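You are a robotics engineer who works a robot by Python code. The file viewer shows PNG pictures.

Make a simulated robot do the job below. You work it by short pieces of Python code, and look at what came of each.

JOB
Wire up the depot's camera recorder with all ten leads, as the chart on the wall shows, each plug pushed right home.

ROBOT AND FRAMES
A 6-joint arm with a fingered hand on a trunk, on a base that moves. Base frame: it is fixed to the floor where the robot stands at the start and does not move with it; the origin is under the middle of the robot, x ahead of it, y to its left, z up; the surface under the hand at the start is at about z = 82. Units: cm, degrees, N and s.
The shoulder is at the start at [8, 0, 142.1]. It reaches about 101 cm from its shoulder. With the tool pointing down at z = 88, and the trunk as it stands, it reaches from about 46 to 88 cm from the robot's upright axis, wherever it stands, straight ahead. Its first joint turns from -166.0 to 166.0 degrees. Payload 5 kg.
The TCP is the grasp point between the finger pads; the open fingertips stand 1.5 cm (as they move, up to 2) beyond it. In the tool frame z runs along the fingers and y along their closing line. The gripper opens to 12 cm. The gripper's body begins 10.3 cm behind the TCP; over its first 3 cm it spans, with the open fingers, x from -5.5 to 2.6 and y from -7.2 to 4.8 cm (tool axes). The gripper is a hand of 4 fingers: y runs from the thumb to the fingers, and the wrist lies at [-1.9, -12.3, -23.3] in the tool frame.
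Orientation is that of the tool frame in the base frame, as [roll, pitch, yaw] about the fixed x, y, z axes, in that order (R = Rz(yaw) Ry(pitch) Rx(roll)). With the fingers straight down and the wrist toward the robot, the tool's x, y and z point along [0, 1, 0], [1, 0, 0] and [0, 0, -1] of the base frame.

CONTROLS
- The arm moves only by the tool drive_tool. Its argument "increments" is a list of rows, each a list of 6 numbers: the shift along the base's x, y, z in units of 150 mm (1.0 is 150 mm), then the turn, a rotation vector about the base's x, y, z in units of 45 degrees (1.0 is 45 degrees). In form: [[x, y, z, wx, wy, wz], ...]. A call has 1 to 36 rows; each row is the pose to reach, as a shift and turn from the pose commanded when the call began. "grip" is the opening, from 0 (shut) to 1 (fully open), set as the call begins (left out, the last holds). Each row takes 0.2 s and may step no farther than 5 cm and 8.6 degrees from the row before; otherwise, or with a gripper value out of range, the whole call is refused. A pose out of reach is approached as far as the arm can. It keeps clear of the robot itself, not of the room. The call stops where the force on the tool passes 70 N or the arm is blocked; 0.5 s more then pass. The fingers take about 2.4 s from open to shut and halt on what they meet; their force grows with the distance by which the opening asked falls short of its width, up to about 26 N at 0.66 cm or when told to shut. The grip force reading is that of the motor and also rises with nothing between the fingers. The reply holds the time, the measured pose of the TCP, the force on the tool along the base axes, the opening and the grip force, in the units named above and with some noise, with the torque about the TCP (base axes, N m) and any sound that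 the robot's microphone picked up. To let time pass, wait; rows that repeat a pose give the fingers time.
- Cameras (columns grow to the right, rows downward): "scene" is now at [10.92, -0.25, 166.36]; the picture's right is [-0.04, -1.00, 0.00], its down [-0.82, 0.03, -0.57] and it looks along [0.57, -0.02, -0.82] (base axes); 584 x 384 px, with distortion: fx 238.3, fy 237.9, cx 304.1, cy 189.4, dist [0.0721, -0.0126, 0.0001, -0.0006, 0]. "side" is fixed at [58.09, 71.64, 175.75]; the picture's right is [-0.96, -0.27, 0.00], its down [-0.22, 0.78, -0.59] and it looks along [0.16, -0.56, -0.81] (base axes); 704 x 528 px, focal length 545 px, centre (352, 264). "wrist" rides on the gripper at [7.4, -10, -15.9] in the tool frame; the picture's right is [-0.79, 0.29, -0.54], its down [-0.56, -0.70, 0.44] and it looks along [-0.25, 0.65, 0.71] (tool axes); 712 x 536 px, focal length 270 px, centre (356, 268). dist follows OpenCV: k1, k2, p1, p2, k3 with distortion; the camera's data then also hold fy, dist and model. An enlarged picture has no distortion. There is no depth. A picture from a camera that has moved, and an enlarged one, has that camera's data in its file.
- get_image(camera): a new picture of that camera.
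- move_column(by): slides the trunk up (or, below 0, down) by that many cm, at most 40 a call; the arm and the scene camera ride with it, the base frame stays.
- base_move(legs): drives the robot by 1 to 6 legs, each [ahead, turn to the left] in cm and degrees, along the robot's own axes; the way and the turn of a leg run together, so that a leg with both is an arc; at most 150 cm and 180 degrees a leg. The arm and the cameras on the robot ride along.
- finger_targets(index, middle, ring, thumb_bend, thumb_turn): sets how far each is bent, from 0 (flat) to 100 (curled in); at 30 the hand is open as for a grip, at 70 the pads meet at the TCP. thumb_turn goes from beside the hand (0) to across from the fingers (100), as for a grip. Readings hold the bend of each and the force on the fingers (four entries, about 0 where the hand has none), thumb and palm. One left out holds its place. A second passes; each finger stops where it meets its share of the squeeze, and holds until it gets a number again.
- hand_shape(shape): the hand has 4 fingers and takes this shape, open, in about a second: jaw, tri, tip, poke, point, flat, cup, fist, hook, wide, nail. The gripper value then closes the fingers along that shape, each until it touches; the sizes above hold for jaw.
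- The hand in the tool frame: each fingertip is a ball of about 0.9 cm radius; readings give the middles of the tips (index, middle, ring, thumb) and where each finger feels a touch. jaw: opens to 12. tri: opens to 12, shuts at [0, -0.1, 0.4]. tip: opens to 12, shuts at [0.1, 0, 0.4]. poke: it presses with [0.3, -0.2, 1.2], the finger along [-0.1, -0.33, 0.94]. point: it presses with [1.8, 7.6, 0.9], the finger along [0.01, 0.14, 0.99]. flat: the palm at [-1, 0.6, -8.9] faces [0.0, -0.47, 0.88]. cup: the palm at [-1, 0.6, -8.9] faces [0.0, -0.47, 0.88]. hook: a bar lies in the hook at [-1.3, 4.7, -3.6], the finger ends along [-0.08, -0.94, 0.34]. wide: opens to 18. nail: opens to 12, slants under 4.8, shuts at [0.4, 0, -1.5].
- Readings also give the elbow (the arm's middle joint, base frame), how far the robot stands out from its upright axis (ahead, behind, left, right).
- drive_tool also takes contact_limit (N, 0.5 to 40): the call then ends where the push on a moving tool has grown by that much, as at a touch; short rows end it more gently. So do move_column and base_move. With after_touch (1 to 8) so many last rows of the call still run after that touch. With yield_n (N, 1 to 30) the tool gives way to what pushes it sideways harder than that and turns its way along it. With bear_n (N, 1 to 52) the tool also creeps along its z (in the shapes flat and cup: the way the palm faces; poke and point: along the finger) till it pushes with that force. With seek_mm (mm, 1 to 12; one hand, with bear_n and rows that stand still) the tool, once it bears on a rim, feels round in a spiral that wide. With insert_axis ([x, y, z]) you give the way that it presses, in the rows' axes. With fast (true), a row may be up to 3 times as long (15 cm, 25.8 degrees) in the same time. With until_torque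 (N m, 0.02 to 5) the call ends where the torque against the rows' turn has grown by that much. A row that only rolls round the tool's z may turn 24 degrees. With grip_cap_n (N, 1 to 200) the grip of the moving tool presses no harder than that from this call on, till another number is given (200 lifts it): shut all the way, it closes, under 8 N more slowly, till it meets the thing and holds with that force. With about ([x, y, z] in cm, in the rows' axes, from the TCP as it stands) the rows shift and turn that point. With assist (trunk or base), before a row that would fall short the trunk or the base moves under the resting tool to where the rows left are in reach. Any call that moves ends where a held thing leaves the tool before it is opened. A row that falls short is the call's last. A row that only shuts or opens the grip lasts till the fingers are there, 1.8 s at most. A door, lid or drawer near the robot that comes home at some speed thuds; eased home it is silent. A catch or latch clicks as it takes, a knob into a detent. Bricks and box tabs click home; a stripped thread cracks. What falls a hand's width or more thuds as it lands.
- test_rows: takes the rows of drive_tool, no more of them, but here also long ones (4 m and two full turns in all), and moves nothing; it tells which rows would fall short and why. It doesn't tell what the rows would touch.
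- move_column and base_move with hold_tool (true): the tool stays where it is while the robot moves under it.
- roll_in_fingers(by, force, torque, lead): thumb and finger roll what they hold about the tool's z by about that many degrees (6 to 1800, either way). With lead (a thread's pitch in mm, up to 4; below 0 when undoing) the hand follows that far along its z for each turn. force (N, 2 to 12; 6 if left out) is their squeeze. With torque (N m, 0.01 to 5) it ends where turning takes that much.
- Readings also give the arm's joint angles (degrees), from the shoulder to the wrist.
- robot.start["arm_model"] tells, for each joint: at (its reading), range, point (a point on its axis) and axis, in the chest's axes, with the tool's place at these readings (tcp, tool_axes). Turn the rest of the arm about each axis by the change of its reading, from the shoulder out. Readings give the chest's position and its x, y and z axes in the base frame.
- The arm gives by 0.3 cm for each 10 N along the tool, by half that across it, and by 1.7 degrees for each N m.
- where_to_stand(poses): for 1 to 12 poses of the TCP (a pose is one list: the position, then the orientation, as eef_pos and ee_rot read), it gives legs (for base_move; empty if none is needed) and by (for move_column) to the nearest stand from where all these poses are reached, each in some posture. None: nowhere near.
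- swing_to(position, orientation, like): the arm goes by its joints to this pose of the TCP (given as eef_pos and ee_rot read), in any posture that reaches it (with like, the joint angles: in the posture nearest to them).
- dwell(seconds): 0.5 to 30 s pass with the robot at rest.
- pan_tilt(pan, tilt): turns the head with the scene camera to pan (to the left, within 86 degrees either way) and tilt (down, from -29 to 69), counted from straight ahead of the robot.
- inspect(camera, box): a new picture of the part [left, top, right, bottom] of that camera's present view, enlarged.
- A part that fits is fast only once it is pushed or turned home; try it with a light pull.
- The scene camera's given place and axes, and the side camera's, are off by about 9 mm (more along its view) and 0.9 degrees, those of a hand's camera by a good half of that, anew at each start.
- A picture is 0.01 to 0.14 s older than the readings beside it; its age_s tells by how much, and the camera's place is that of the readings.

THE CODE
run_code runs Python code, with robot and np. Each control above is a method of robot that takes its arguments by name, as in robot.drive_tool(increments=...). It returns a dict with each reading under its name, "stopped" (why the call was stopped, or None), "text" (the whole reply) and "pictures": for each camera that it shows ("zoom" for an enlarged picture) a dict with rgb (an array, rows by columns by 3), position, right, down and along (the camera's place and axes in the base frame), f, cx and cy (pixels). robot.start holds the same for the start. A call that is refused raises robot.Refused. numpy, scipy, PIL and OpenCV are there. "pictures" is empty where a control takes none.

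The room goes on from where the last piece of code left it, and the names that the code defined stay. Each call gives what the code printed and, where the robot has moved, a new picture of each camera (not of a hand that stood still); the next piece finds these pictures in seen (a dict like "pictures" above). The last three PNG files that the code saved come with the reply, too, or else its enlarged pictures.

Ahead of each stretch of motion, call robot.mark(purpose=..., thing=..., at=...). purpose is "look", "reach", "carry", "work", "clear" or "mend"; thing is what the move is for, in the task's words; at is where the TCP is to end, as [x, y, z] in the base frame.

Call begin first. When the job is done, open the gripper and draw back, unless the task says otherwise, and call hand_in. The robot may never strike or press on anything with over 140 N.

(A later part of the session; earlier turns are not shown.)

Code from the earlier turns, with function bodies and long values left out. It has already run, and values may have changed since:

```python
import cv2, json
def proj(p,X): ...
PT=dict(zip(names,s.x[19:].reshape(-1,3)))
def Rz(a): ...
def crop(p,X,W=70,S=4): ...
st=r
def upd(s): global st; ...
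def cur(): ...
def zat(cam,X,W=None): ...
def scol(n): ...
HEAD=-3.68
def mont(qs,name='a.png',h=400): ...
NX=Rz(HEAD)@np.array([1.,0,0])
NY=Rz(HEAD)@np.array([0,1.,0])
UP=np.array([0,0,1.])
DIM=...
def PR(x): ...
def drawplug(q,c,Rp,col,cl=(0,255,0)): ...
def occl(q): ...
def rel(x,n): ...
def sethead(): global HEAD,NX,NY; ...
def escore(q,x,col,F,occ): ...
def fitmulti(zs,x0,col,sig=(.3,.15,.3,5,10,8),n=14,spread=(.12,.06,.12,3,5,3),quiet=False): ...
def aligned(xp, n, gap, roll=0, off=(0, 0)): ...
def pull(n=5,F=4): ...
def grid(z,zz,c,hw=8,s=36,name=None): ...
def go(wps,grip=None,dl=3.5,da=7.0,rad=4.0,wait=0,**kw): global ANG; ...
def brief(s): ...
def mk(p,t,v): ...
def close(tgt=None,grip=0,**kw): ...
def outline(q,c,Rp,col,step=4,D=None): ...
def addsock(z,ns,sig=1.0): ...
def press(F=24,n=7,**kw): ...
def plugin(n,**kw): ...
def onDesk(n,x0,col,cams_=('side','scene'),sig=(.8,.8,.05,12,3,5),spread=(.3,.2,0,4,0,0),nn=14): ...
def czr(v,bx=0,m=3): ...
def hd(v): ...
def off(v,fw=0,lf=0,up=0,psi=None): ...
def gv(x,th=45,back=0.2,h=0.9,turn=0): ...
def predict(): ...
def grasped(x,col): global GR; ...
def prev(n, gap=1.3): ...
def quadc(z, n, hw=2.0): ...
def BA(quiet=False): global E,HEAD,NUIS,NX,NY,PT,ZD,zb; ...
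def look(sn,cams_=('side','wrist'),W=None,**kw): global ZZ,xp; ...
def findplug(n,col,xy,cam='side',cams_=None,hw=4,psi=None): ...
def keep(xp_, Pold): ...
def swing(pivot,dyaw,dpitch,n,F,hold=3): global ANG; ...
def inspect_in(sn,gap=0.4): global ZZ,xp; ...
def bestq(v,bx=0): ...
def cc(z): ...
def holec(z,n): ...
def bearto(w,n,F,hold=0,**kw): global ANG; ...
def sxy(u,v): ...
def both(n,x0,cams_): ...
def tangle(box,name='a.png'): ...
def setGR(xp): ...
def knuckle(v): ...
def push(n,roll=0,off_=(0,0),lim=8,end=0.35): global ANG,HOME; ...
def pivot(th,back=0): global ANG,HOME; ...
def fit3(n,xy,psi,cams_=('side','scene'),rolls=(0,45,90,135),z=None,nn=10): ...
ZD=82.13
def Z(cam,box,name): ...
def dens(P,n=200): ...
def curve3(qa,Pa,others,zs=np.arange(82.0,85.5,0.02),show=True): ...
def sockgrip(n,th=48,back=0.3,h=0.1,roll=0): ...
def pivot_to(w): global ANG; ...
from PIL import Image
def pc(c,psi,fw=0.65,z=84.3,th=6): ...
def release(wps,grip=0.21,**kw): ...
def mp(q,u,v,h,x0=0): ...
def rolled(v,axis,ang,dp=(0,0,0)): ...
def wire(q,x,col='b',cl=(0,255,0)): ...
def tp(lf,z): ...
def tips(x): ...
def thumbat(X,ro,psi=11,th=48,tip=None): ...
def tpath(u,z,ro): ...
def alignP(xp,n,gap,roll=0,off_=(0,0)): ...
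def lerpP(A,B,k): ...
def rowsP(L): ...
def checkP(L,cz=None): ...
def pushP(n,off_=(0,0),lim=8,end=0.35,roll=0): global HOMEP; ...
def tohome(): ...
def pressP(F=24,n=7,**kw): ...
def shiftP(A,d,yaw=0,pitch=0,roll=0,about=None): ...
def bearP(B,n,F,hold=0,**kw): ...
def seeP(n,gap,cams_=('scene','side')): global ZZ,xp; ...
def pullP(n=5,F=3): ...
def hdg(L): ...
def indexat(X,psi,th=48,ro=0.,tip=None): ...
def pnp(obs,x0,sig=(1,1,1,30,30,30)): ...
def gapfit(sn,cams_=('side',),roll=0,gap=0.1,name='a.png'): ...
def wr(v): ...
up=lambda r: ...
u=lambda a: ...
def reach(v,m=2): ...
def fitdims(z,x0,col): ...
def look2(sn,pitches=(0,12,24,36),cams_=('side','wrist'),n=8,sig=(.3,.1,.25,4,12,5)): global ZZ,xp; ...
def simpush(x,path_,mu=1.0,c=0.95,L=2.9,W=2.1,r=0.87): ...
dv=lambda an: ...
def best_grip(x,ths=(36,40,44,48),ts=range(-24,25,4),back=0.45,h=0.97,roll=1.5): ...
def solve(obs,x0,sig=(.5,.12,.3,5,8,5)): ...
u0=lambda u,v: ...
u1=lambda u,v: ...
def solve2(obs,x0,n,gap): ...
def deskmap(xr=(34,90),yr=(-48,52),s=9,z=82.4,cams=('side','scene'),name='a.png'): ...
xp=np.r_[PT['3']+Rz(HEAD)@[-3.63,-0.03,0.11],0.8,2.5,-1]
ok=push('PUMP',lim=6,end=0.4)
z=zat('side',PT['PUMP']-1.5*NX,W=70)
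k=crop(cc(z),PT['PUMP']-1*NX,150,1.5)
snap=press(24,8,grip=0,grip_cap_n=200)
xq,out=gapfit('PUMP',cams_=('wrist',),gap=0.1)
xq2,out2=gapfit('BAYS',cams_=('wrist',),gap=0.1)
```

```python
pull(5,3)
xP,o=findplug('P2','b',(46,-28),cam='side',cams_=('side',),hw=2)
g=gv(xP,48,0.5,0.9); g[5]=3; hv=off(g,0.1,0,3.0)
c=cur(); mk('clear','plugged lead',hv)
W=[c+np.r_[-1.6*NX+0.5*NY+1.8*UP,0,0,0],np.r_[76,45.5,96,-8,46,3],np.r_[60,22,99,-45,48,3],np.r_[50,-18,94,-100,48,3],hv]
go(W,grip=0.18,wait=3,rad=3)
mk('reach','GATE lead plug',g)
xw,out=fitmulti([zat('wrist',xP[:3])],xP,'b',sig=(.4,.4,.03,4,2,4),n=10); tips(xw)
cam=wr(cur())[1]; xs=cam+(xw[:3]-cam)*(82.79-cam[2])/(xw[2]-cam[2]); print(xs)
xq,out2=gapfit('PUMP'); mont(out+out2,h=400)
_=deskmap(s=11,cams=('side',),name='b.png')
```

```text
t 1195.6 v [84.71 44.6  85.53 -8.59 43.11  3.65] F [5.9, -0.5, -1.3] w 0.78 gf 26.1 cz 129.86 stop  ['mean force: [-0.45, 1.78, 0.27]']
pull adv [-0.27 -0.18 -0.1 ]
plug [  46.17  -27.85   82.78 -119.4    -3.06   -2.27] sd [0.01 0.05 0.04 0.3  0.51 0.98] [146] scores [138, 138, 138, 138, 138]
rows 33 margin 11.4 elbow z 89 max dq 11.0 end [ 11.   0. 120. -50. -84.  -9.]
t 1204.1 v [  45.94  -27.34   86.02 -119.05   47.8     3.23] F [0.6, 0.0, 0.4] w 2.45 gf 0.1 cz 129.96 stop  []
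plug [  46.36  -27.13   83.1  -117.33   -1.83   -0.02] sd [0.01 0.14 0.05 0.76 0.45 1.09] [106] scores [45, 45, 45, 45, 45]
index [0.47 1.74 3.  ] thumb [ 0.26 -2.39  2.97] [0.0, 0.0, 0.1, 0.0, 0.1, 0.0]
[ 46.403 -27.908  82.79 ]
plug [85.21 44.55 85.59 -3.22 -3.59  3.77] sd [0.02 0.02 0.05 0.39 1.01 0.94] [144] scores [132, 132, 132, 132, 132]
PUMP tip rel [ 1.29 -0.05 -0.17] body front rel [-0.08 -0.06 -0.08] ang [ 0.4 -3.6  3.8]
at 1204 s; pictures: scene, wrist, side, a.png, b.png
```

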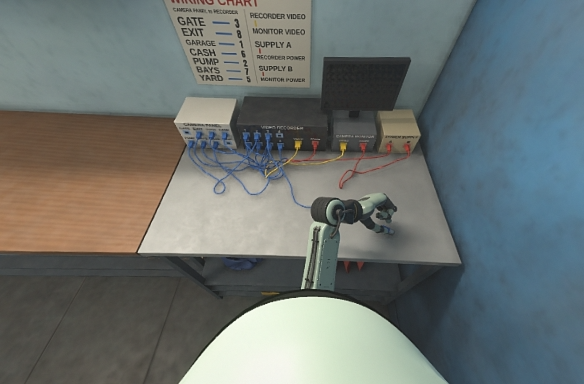

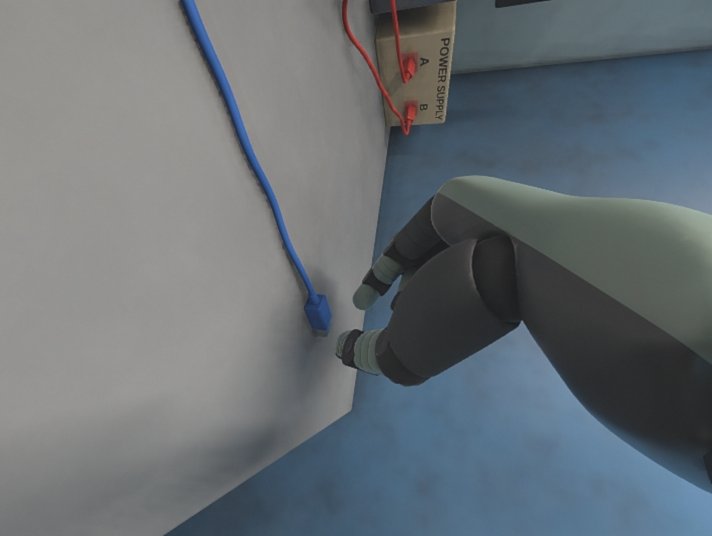

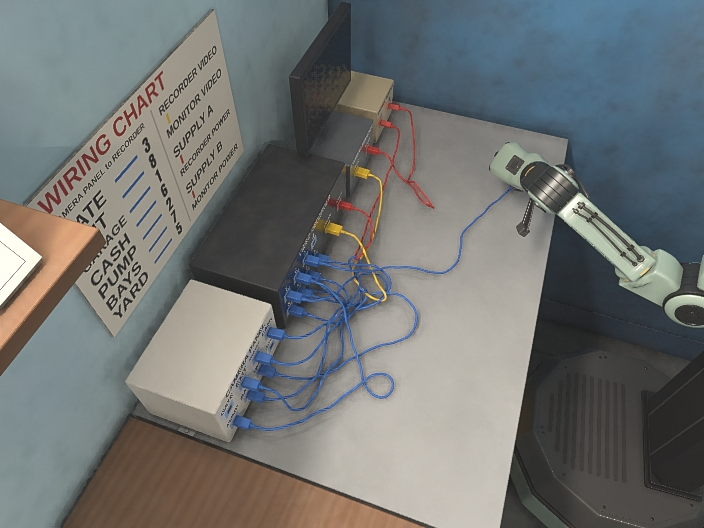

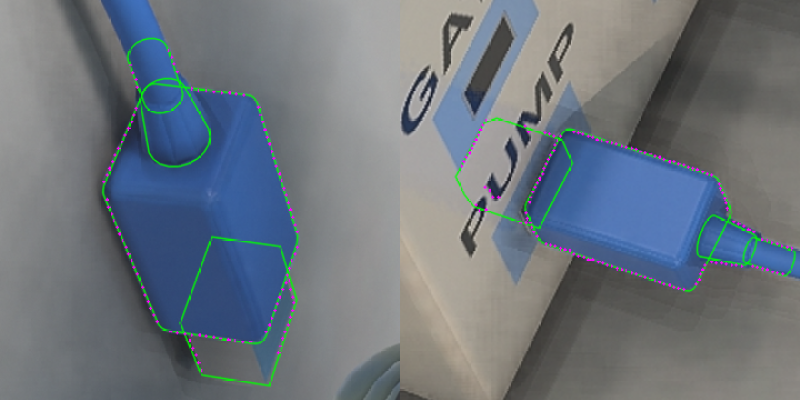

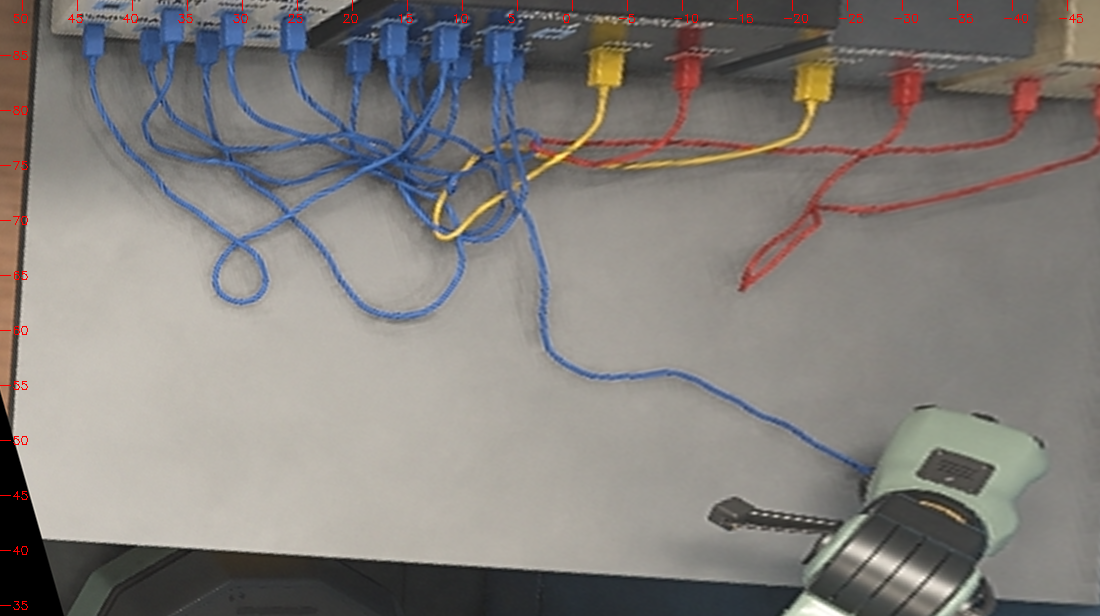

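```python
xg=np.r_[46.27,-27.87,82.79,-118.6,-2,0]
g=gv(xg,48,0.5,0.8); g[5]=3
go([g],contact_limit=2.5,dl=2); tips(xg)
if cur()[2]<ZD+1.02:
    close(grip_cap_n=16); tips(xg)
    xx,out=fitmulti([zat('wrist',xg[:3])],xg,'b',sig=(.3,.2,.1,5,6,6),n=10); tips(xx); mont(out,h=450)
```

```text
rows 4 margin 27.5 elbow z 89 max dq 2.0 end [ 11.  -1. 116. -50. -80.  -5.]
t 1205.8 v [  46.65  -27.38   82.97 -119.14   48.27    2.73] F [-0.4, 0.1, 0.9] w 2.45 gf 0.1 cz 129.96 stop  []
index [-0.56  2.12  0.25] thumb [-0.66 -2.06  0.25] [0.0, 0.0, 0.0, 0.0, 1.2, 0.0]
t 1207.3 v [  46.63  -27.39   82.95 -119.02   48.27    2.66] F [0.0, -0.8, 0.3] w 0.96 gf 7.7 cz 129.96 stop  ['mean force: [0.04, 0.31, 1.12]']
[6.5, 0.1, 0.0, 0.1, 6.4, 0.0] [0.14, 1.43, 0.57] [-0.15, -1.57, 0.42]
index [-0.54  1.52  0.09] thumb [-0.48 -1.49  0.27] [6.5, 0.1, 0.0, 0.1, 6.4, 0.0]
plug [  46.53  -27.48   82.8  -118.22   -0.51    1.39] sd [0.06 0.22 0.06 3.72 1.83 1.74] [40] scores [38, 38, 38, 38, 38]
index [-0.06  1.49  0.08] thumb [-0.02 -1.52  0.26] [6.5, 0.1, 0.0, 0.1, 6.4, 0.0]
at 1207 s; pictures: scene, wrist, side, a.png
```

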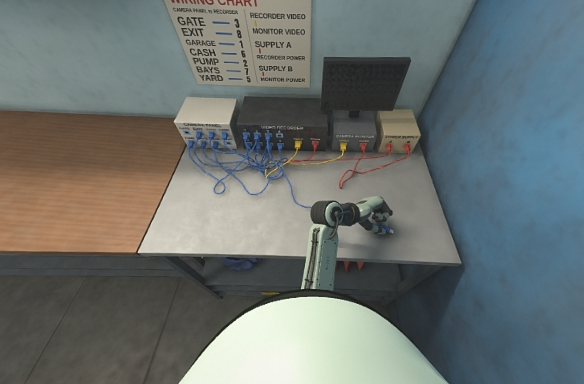

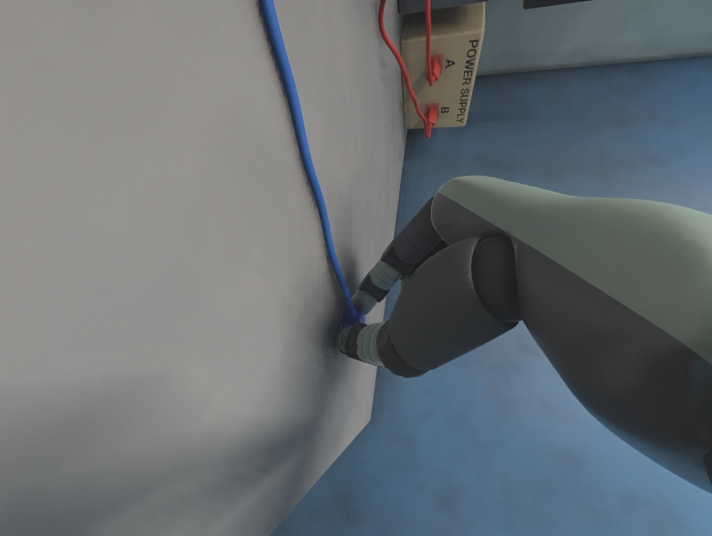

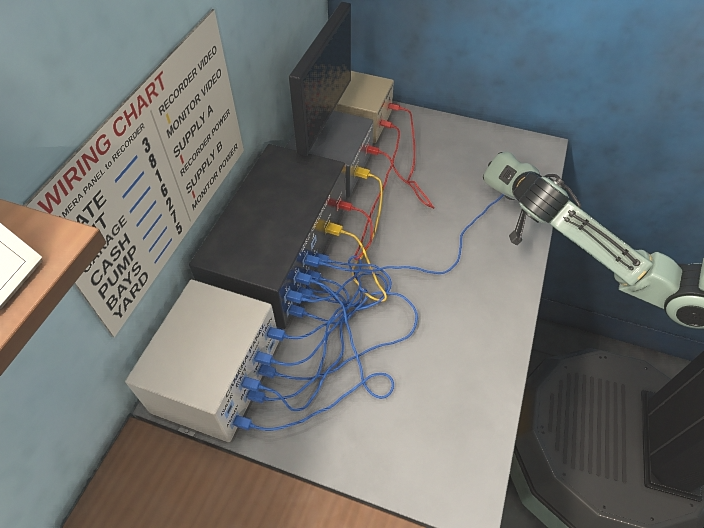

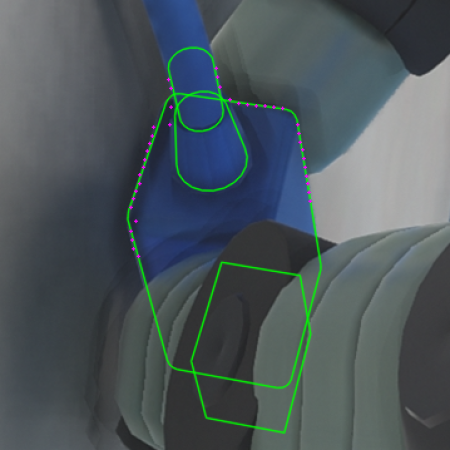

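```python
xg2=np.r_[46.4,-27.72,82.8,-118.6,-1,0]; setGR(xg2)
tg=prev('GATE',1.0); print(tg,czr(tg))
c=cur()
W=[c+[0.5,1,5,4,0,0],np.r_[53,-8,100,-80,48,3],np.r_[58,20,102,-38,48,3],np.r_[67,43,99,-8,48,3],np.r_[77,45.6,93.5,-4,48,3]]
mk('carry','GATE lead plug',tg)
go(W,rad=8,contact_limit=5)
print(st['finger forces'],st['fingertips'][0],st['fingertips'][3])
upd(robot.dwell(seconds=0.5)); look2('GATE',pitches=(0,12))
```

```text
in hand [ 0.32  0.02 -0.17] theta_eff 49.3
[82.521 44.865 90.736 -5.092 49.249  6.043] (117, 143)
rows 28 margin 5.4 elbow z 89 max dq 8.0 end [-33.  40.  73.  10. -53. -70.]
t 1244.0 v [76.95 45.35 93.74 -3.94 48.29  3.  ] F [0.3, -0.6, -0.4] w 0.97 gf 6.9 cz 129.96 stop  []
[6.1, 0.0, 0.0, 0.0, 6.3, 0.0] [0.14, 1.43, 0.57] [-0.15, -1.57, 0.42]
0 [77.43 45.29 93.49 -1.81  5.24 -1.89] 112.0
12 [77.42 45.29 93.49 -1.69  5.59 -2.08] 112.0
GATE tip rel [-6.52  0.26  3.15] body front rel [-7.9   0.22  3.03] ang [ 1.8  5.2 -1.9]
index [-0.41  1.48  0.21] thumb [-0.45 -1.54  0.36] [6.0, 0.0, 0.0, 0.0, 6.2, 0.0]
at 1245 s; pictures: scene, wrist, side, a.png
```

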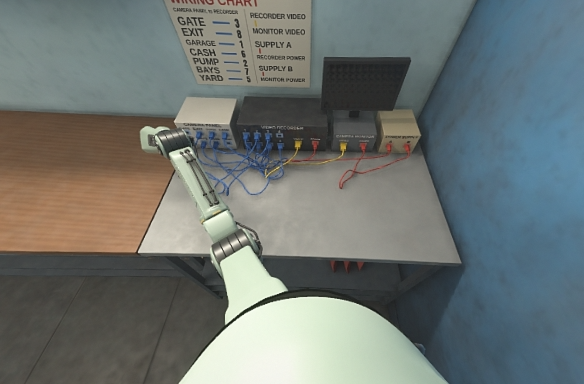

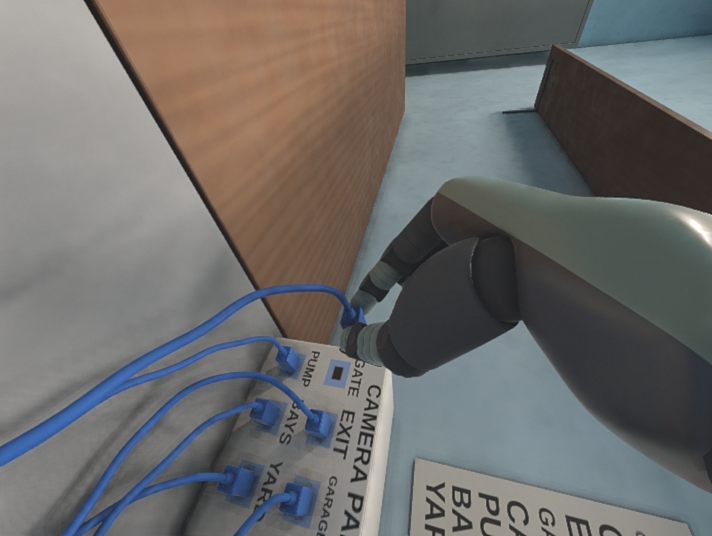

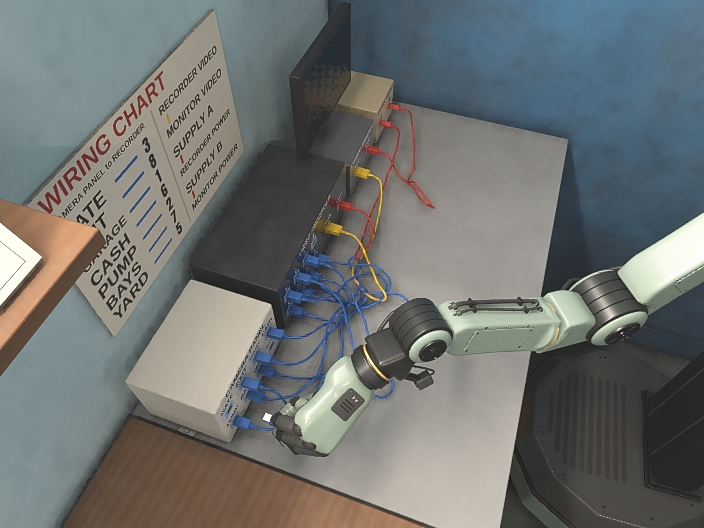

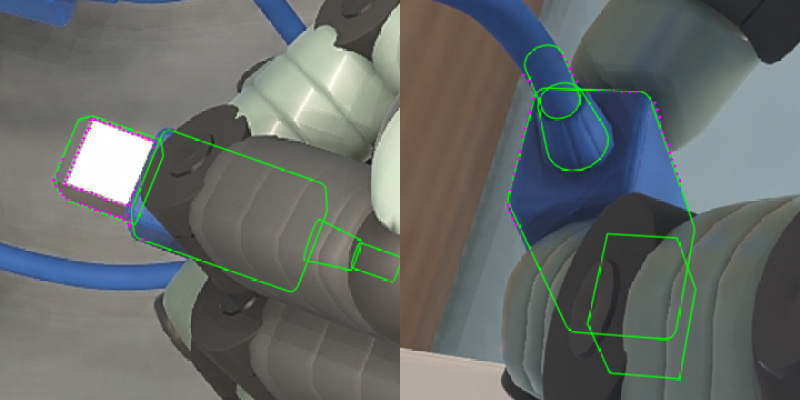

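```python
setGR(xp)
tg=aligned(xp,'GATE',1.38+1.0); print(tg)
go([off(tg,-1.5,0.3,0.6,psi=HEAD),tg],contact_limit=4,dl=2.5)
upd(robot.dwell(seconds=0.5)); look2('GATE',pitches=(0,8)); print('knuckle',knuckle(aligned(xp,'GATE',0)))
```

```text
in hand [ 0.4   0.04 -0.32] theta_eff 43.3
[82.436 44.831 90.898 -6.142 43.07   4.862]
rows 5 margin 51.5 elbow z 101 max dq 6.0 end [-29.  48.  53.  17. -46. -73.]
t 1247.7 v [82.6  44.99 90.85 -5.98 42.88  4.77] F [1.1, -0.3, -0.5] w 0.96 gf 6.9 cz 129.96 stop  []
0 [82.86 44.74 90.74  0.51  1.71  0.32] 89.0
8 [82.86 44.74 90.74  0.46  1.65  0.49] 89.0
GATE tip rel [-1.07  0.17  0.23] body front rel [-2.44  0.07  0.19] ang [4.2 1.7 0.3]
index [-0.09  1.69  0.08] thumb [-0.32 -1.32  0.14] [6.1, 0.0, 0.0, 0.1, 6.3, 0.1]
knuckle 0.26599830684572645
at 1249 s; pictures: scene, wrist, side, a.png
```

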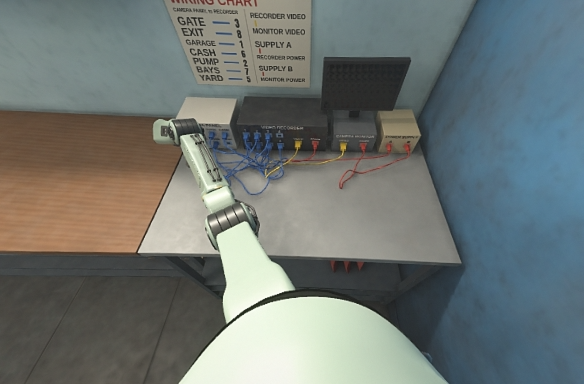

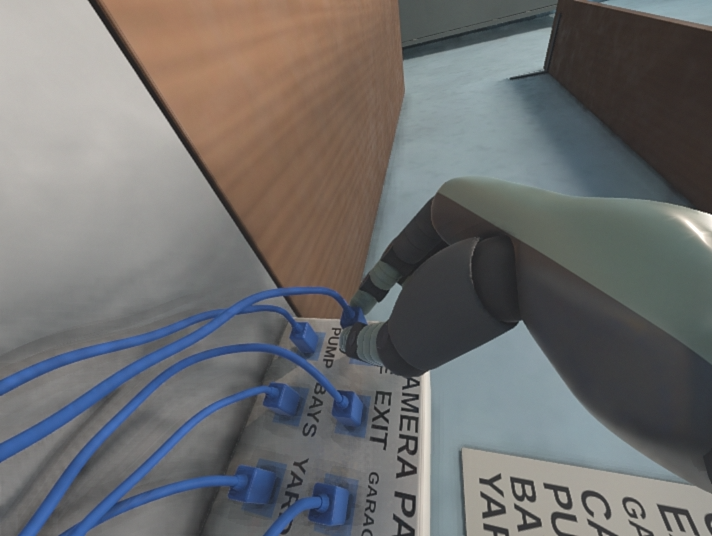

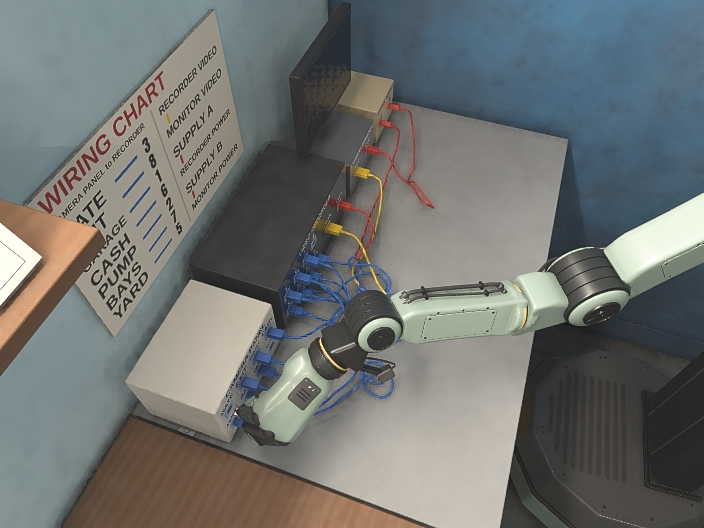

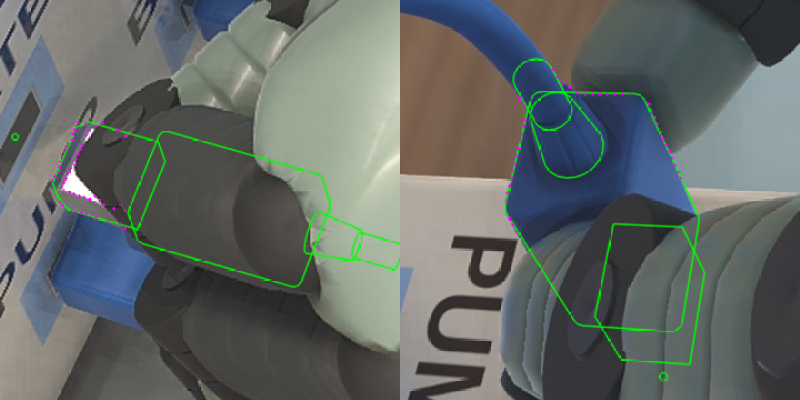

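```python
xp=np.r_[PT['GATE']+Rz(HEAD)@[-3.84,0.07,0.12],HEAD+2,1.7,0]; rel(xp,'GATE')
ok=push('GATE',lim=6,end=0.4); print(ok, st['finger forces'],st['fingertips'][0],st['fingertips'][3])
xq,out=gapfit('GATE',cams_=('wrist',),gap=0.65); tips(xq); 
z=zat('side',PT['GATE']-1.5*NX,W=70); k=crop(cc(z),PT['GATE']-1*NX,150,1.5); drawplug(k,*PR(xq),'b'); mont(out+[k],h=400)
```

```text
GATE tip rel [-1.06  0.17  0.2 ] body front rel [-2.44  0.12  0.16] ang [2.  1.7 0. ]
rows 7 margin 40.9 elbow z 107 max dq 2.0 end [-29.  54.  43.  18. -42. -73.]
t 1251.2 v [84.23 44.77 90.69 -7.94 40.97  4.69] F [-2.2, -0.5, -0.3] w 1.18 gf 15.2 cz 129.96 stop stopped in row 7: the force on the tool changed by as much as was asked; the commanded pose now lies on the ro []
to home [-0.78 -0.07 -0.04] knuckle room 0.32
True [14.5, 0.1, 0.0, 0.1, 14.7, 0.0] [0.2, 1.35, 0.44] [-0.02, -1.53, 0.27]
plug [84.39 44.68 90.61 -2.46  1.15  0.83] sd [0.09 0.04 0.03 2.43 1.84 1.66] [45] scores [46, 46, 46, 46, 46]
GATE tip rel [0.47 0.07 0.08] body front rel [-0.91  0.04  0.05] ang [1.2 1.2 0.8]
index [-0.13  1.43  0.1 ] thumb [-0.35 -1.45  0.14] [14.5, 0.1, 0.0, 0.1, 14.7, 0.0]
at 1251 s; pictures: scene, wrist, side, a.png
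```

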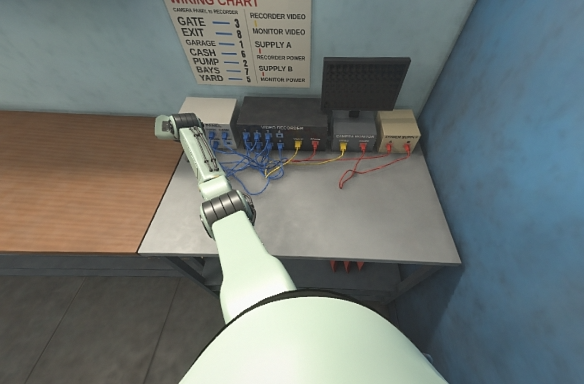

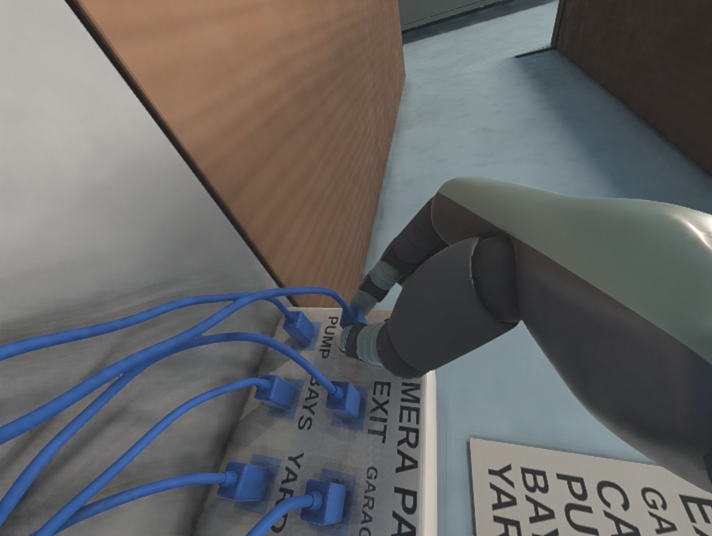

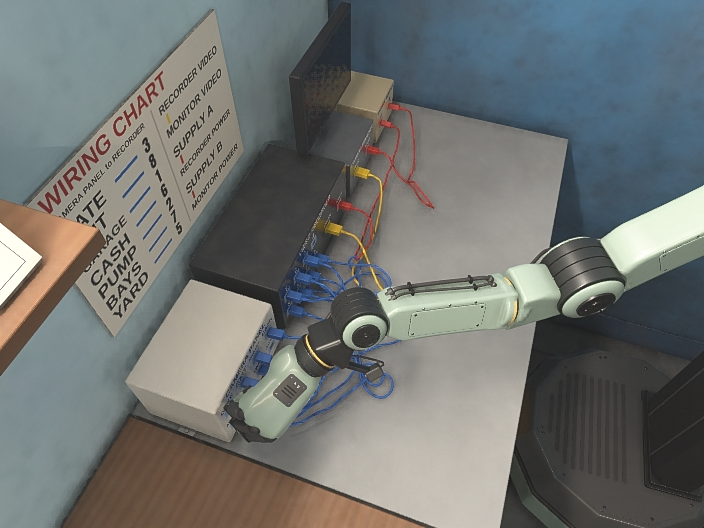

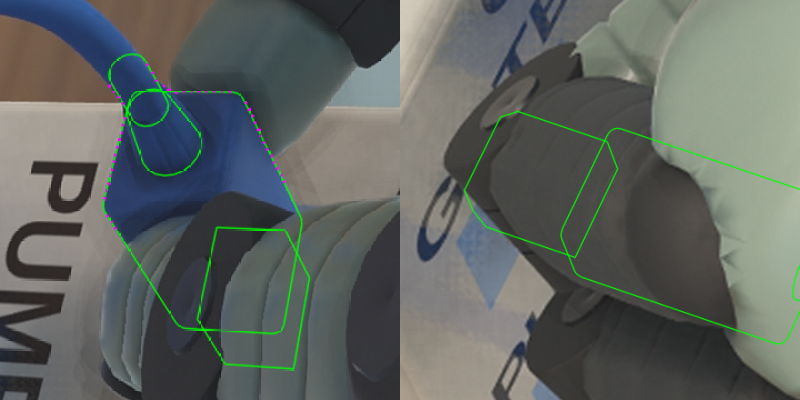

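```python
c=cur(); w=np.r_[c[:3]+0.15*NX+0.05*NY+[0,0,0.0],-5.5,47,3.5]
pivot_to(w); print(st['fingertips'][0],st['fingertips'][3])
xq,out=gapfit('GATE',cams_=('wrist',),gap=0.7); tips(xq); mont(out,h=400)
gap=-((xq[:3]+1.4*PR(xq)[1][:,0]-PT['GATE'])@NX)
HOME=cur()+np.r_[gap*NX,0,0,0]; print(gap,knuckle(HOME))
if gap<1.0:
    snap=press(24,8,grip=0,grip_cap_n=200); print(snap,st['fingertips'][0],st['fingertips'][3]); print([l for l in st['text'].split('\n') if 'touch' in l])
```

```text
rows 4 margin 42.5 elbow z 107 max dq 2.0 end [-29.  50.  48.  17. -40. -77.]
t 1252.5 v [84.31 44.76 90.7  -5.67 47.01  3.48] F [-2.9, 0.3, 0.1] w 1.4 gf 2.2 cz 129.96 stop  []
t 1253.6 v [84.34 44.71 90.67 -5.67 47.11  3.48] F [-1.1, -1.7, -0.3] w 1.05 gf 20.7 cz 129.96 stop  ['mean force: [-2.25, -0.9, 0.43]']
[23.1, 0.0, 0.0, 0.0, 24.2, 0.0]
[0.25, 1.3, 0.53] [-0.11, -1.45, 0.36]
plug [84.48 44.65 90.58  0.21  0.21  0.84] sd [0.12 0.05 0.03 3.75 2.05 1.49] [42] scores [43, 43, 43, 43, 43]
GATE tip rel [0.56 0.17 0.  ] body front rel [-0.82  0.07 -0.  ] ang [3.9 0.2 0.8]
index [-0.06  1.38 -0.02] thumb [-0.23 -1.39  0.19] [23.1, 0.0, 0.0, 0.0, 24.2, 0.0]
0.8186004539936376 0.7964948111940027
t 1255.4 v [85.36 44.8  90.88 -5.51 46.6   3.3 ] F [-23.8, -2.9, 2.7] w 1.16 gf 26.0 cz 129.86 stop  ['mean force: [-15.38, -2.17, 1.58]', 'heard: snap']
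to home [0.19 0.15 0.21] [27.2, 0.0, 0.0, 0.0, 31.9, 0.1]
True [0.19, 1.31, 0.32] [0.06, -1.69, 0.21]
['touch: [[0.21, 0.57, 0.34], -, -, [0.1, -1.07, 0.28]]']
at 1255 s; pictures: scene, wrist, side, a.png
```

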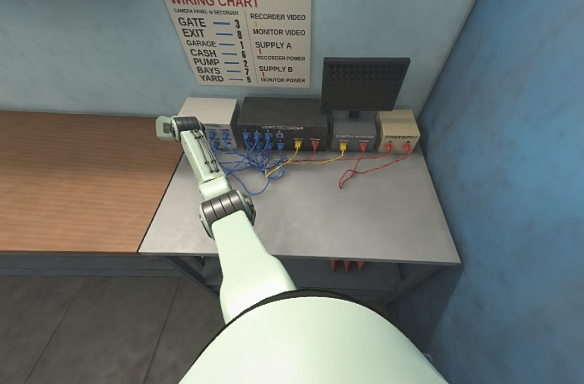

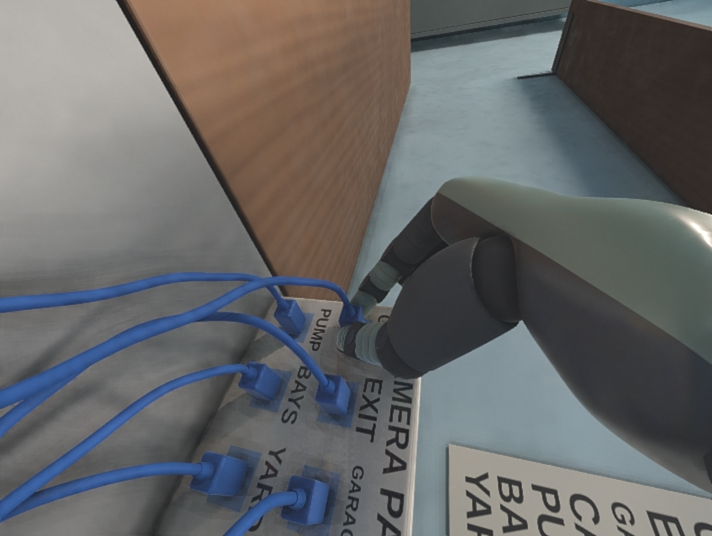

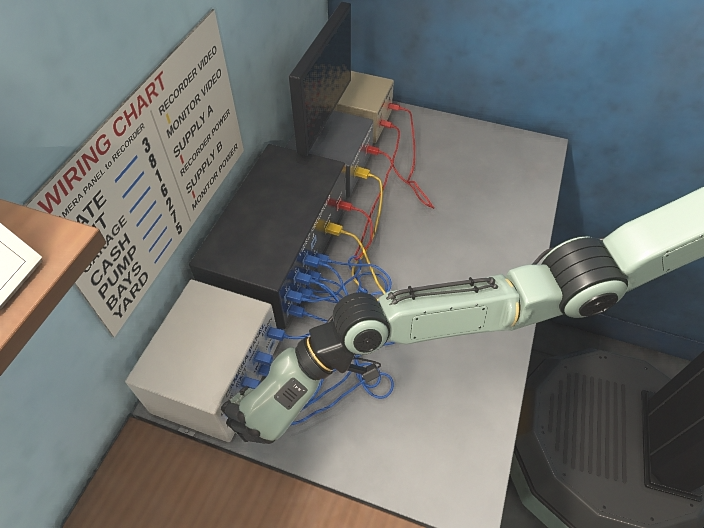

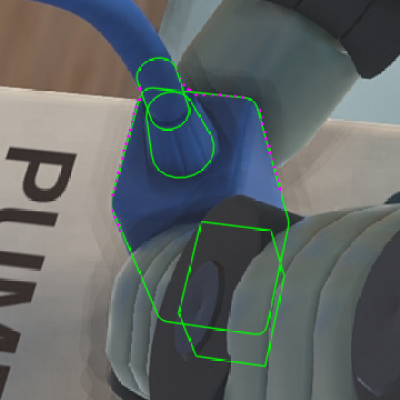

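```python
pull(5,3)
print(list(PT.keys()))
def sheet(names,name,cam='side',W=48,cols=4,S=330):
    ks=[]
    for n in names:
        z=cc(zat(cam,PT[n]-1.0*NX)); u=proj(z,np.array([PT[n],PT[n]+NX])); ppc=np.linalg.norm(u[1]-u[0]); Wp=2.6*ppc
        k=crop(z,PT[n]-1.0*NX,Wp,S/2/Wp)['rgb'][:S-1,:S-1].copy(); cv2.putText(k,n,(5,22),0,0.7,(255,255,0),2); ks.append(cv2.resize(k,(S,S)))
    while len(ks)%cols: ks.append(np.zeros_like(ks[0]))
    Image.fromarray(np.vstack([np.hstack(ks[i:i+cols]) for i in range(0,len(ks),cols)])).save('/tmp/'+name)
sheet(['1','2','3','5','6','7','8','CASH'],'a.png')
sheet(['RV','RP','MV','MP','A','B'],'b.png',cols=3,S=400)
```

```text
t 1256.7 v [84.94 44.65 90.77 -5.69 47.22  3.54] F [6.8, -1.1, -1.5] w 1.03 gf 26.1 cz 129.92 stop  ['mean force: [-2.41, -0.01, 0.33]']
pull adv [-0.41 -0.18 -0.11]
['1', '2', '3', '4', '5', '6', '7', '8', 'A', 'B', 'B1a', 'B1b', 'B2a', 'B2b', 'B3a', 'B3b', 'B4a', 'B4b', 'B5a', 'B5b', 'B6a', 'B6b', 'B7a', 'B7b', 'BAYS', 'CASH', 'EXIT', 'GARAGE', 'GATE', 'MP', 'MV', 'PUMP', 'R1a', 'R1b', 'R2a', 'R2b', 'RP', 'RV', 'SPARE', 'YARD', 'Ya']
at 1257 s; pictures: scene, wrist, side, a.png, b.png
```

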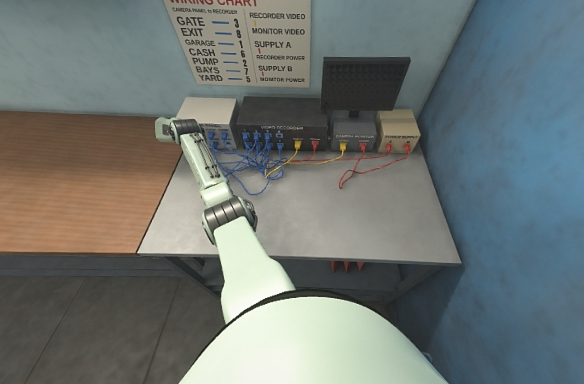

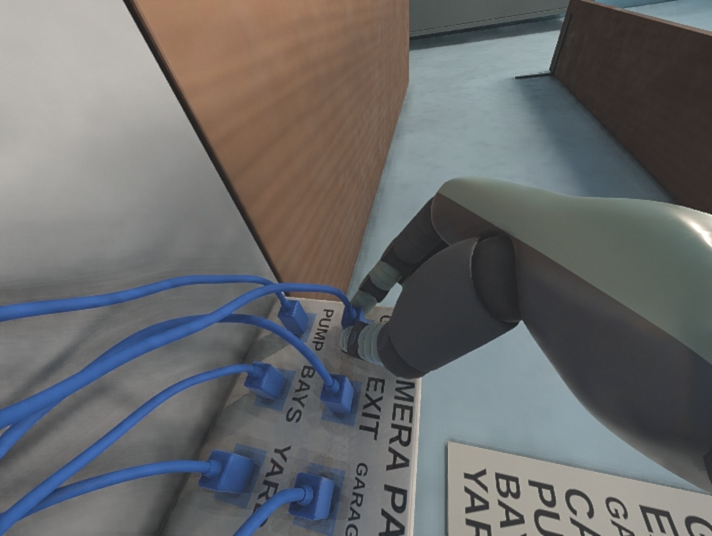

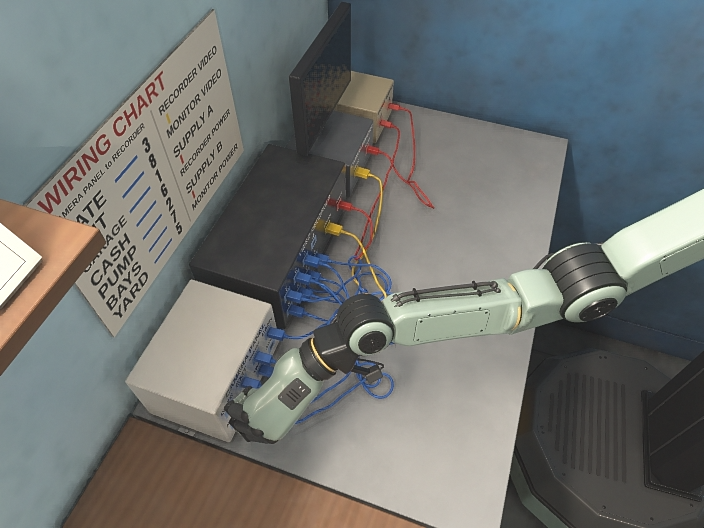

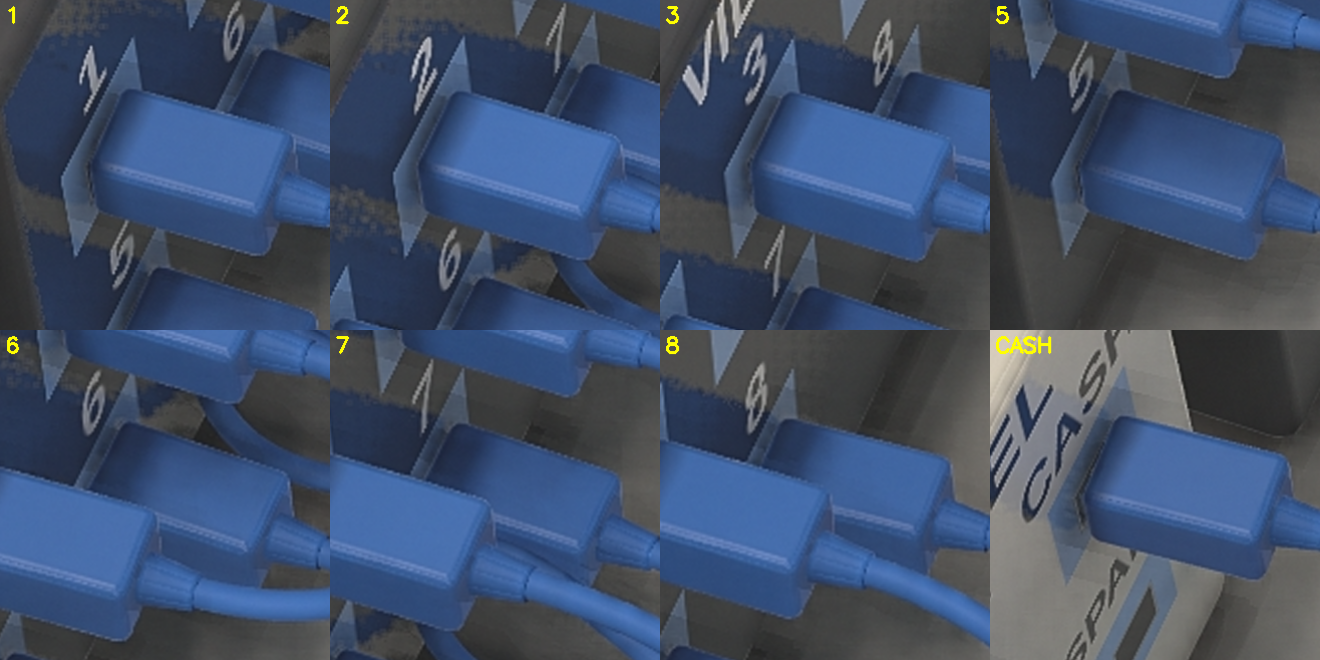

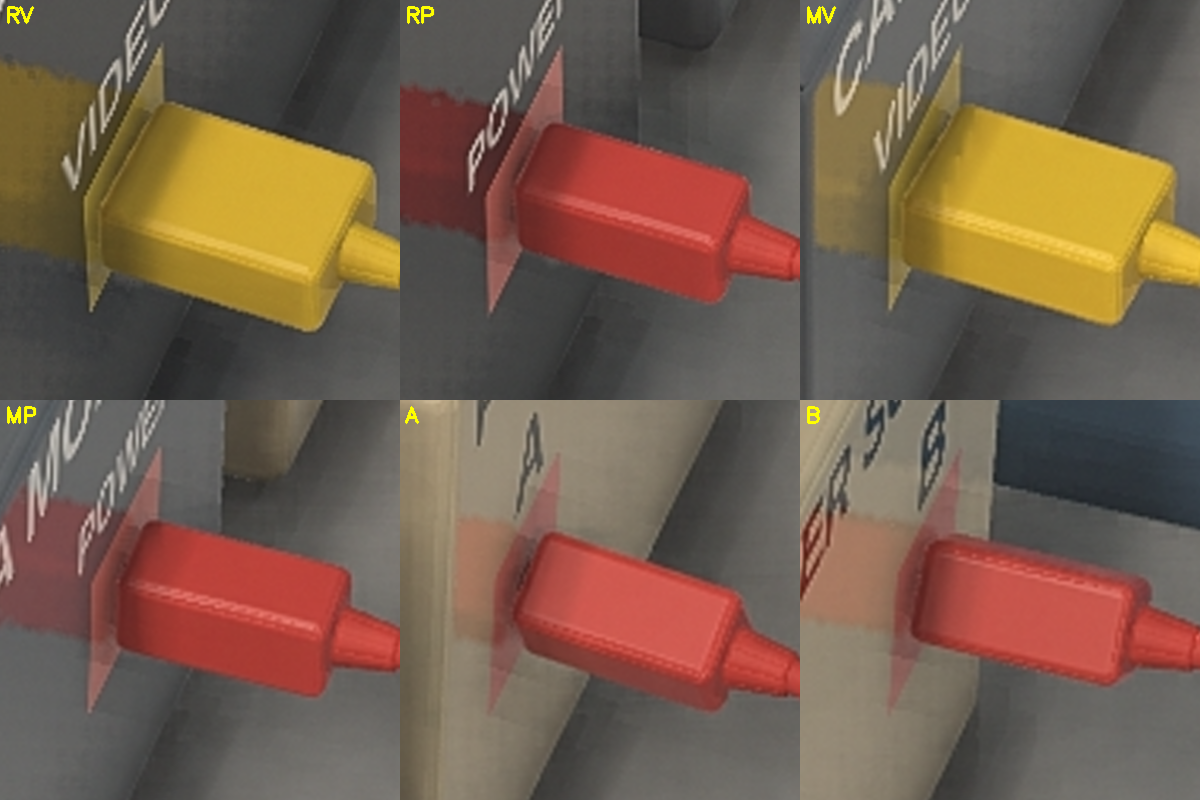

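```python
import io,contextlib
def gaps(names,rolls={}):
    R={}
    for n in names:
        f=io.StringIO()
        with contextlib.redirect_stdout(f): xq,o=gapfit(n,roll=rolls.get(n,0),gap=0.05)
        c_,Rp=PR(xq); L=DIM[scol(n)]['L']; fr=Rz(HEAD).T@(c_+Rp[:,0]*L/2-PT[n])
        print(n,'front',fr.round(2),'ang',(xq[3:]-[HEAD,0,0]).round(1),f.getvalue().split('scores')[1].split('\n')[0]); R[n]=(xq,o[0])
    return R
G=gaps(['1','2','3','5','6','7','8','CASH','GARAGE','RV','MV','RP','MP','A','B'],{'A':-26,'B':-45})
mont([G[n][1] for n in ('RV','RP','A','B')],h=330)
```

```text
1 front [-0.08  0.07  0.13] ang [3.5 4.7 7.1]  [65, 65, 65, 65, 64]
2 front [-0.05  0.04  0.02] ang [0.1 1.4 1.9]  [52, 51, 51, 51, 51]
3 front [-0.08  0.08  0.04] ang [0.8 2.4 4. ]  [71, 70, 69, 69, 69]
5 front [-0.07  0.07  0.11] ang [ 2.5  4.1 10.9]  [120, 119, 119, 119, 119]
6 front [-0.03  0.05  0.09] ang [ 0.2  4.6 11.6]  [44, 44, 43, 43, 43]
7 front [-0.08  0.01  0.06] ang [-1.5  3.   4.1]  [61, 61, 61, 61, 60]
8 front [-0.01 -0.08 -0.  ] ang [ 1.2 -0.6  4.7]  [55, 55, 55, 54, 54]
CASH front [-0.1  -0.02  0.06] ang [ 4.8  1.8 10.1]  [146, 145, 144, 144, 144]
GARAGE front [-0.05  0.02  0.09] ang [3.5 3.1 2.5]  [105, 104, 104, 104, 104]
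RV front [-0.09  0.01  0.01] ang [ -2.1   0.5 -10. ]  [102, 101, 101, 100, 100]
MV front [-0.08 -0.02  0.01] ang [-2.4  1.5 -6. ]  [107, 107, 107, 107, 107]
RP front [-0.07  0.01  0.02] ang [-1.   1.2  3. ]  [102, 102, 102, 102, 102]
MP front [-0.06  0.01  0.05] ang [ 0.1  1.7 -2.2]  [106, 106, 106, 106, 106]
A front [-0.05 -0.17 -0.19] ang [ -7.4   0.8 -24.2]  [89, 89, 89, 89, 88]
B front [-0.02  0.03  0.01] ang [  0.4   1.5 -63.2]  [95, 95, 95, 95, 94]
at 1257 s; pictures: a.png
```

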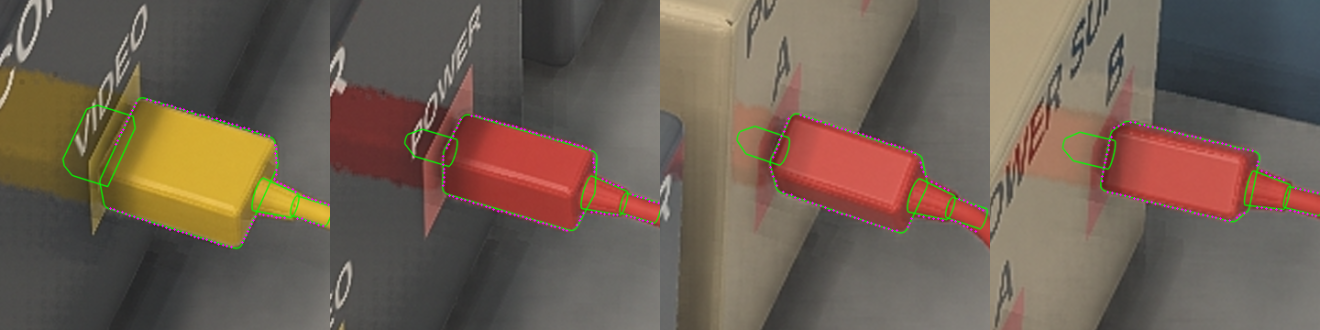

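```python
end=np.r_[56,30,104,-15,42,2]
release([np.r_[76,44,98,-6,46,3],end],grip=0.2)
G.update(gaps(['GATE','EXIT','GARAGE','CASH','PUMP','BAYS','YARD']))
sheet(['GATE','EXIT','GARAGE','CASH','PUMP','BAYS','YARD','SPARE'],'a.png')
p=Z('side',[200,215,440,440],'b.png')
p=Z('scene',[150,0,330,100],'c.png')
```

```text
rows 16 margin 15.0 elbow z 94 max dq 9.0 end [-35.  22. 132.  -0. -99. -55.]
t 1261.9 v [ 55.6   30.04 103.9  -14.7   41.74   2.24] F [0.3, -0.2, -0.1] w 2.45 gf 0.1 cz 129.87 stop  []
GATE front [-0.09 -0.02  0.03] ang [1.8 1.1 3.4]  [94, 93, 93, 93, 93]
EXIT front [-0.07 -0.02  0.03] ang [2.5 1.1 5. ]  [116, 115, 113, 113, 113]
GARAGE front [-0.04  0.01  0.07] ang [3.1 2.5 2.5]  [121, 120, 119, 119, 119]
CASH front [-0.1  -0.02  0.06] ang [4.7 1.5 9.2]  [148, 148, 146, 146, 145]
PUMP front [-0.09 -0.07 -0.08] ang [ 0.2 -3.4  4.9]  [109, 108, 106, 105, 105]
BAYS front [-0.21 -0.02  0.12] ang [5.4 4.3 9.3]  [113, 113, 113, 112, 112]
YARD front [-0.05  0.03  0.13] ang [3.5 4.5 5.1]  [132, 131, 131, 131, 131]
at 1262 s; pictures: scene, wrist, side, a.png, b.png, c.png
```

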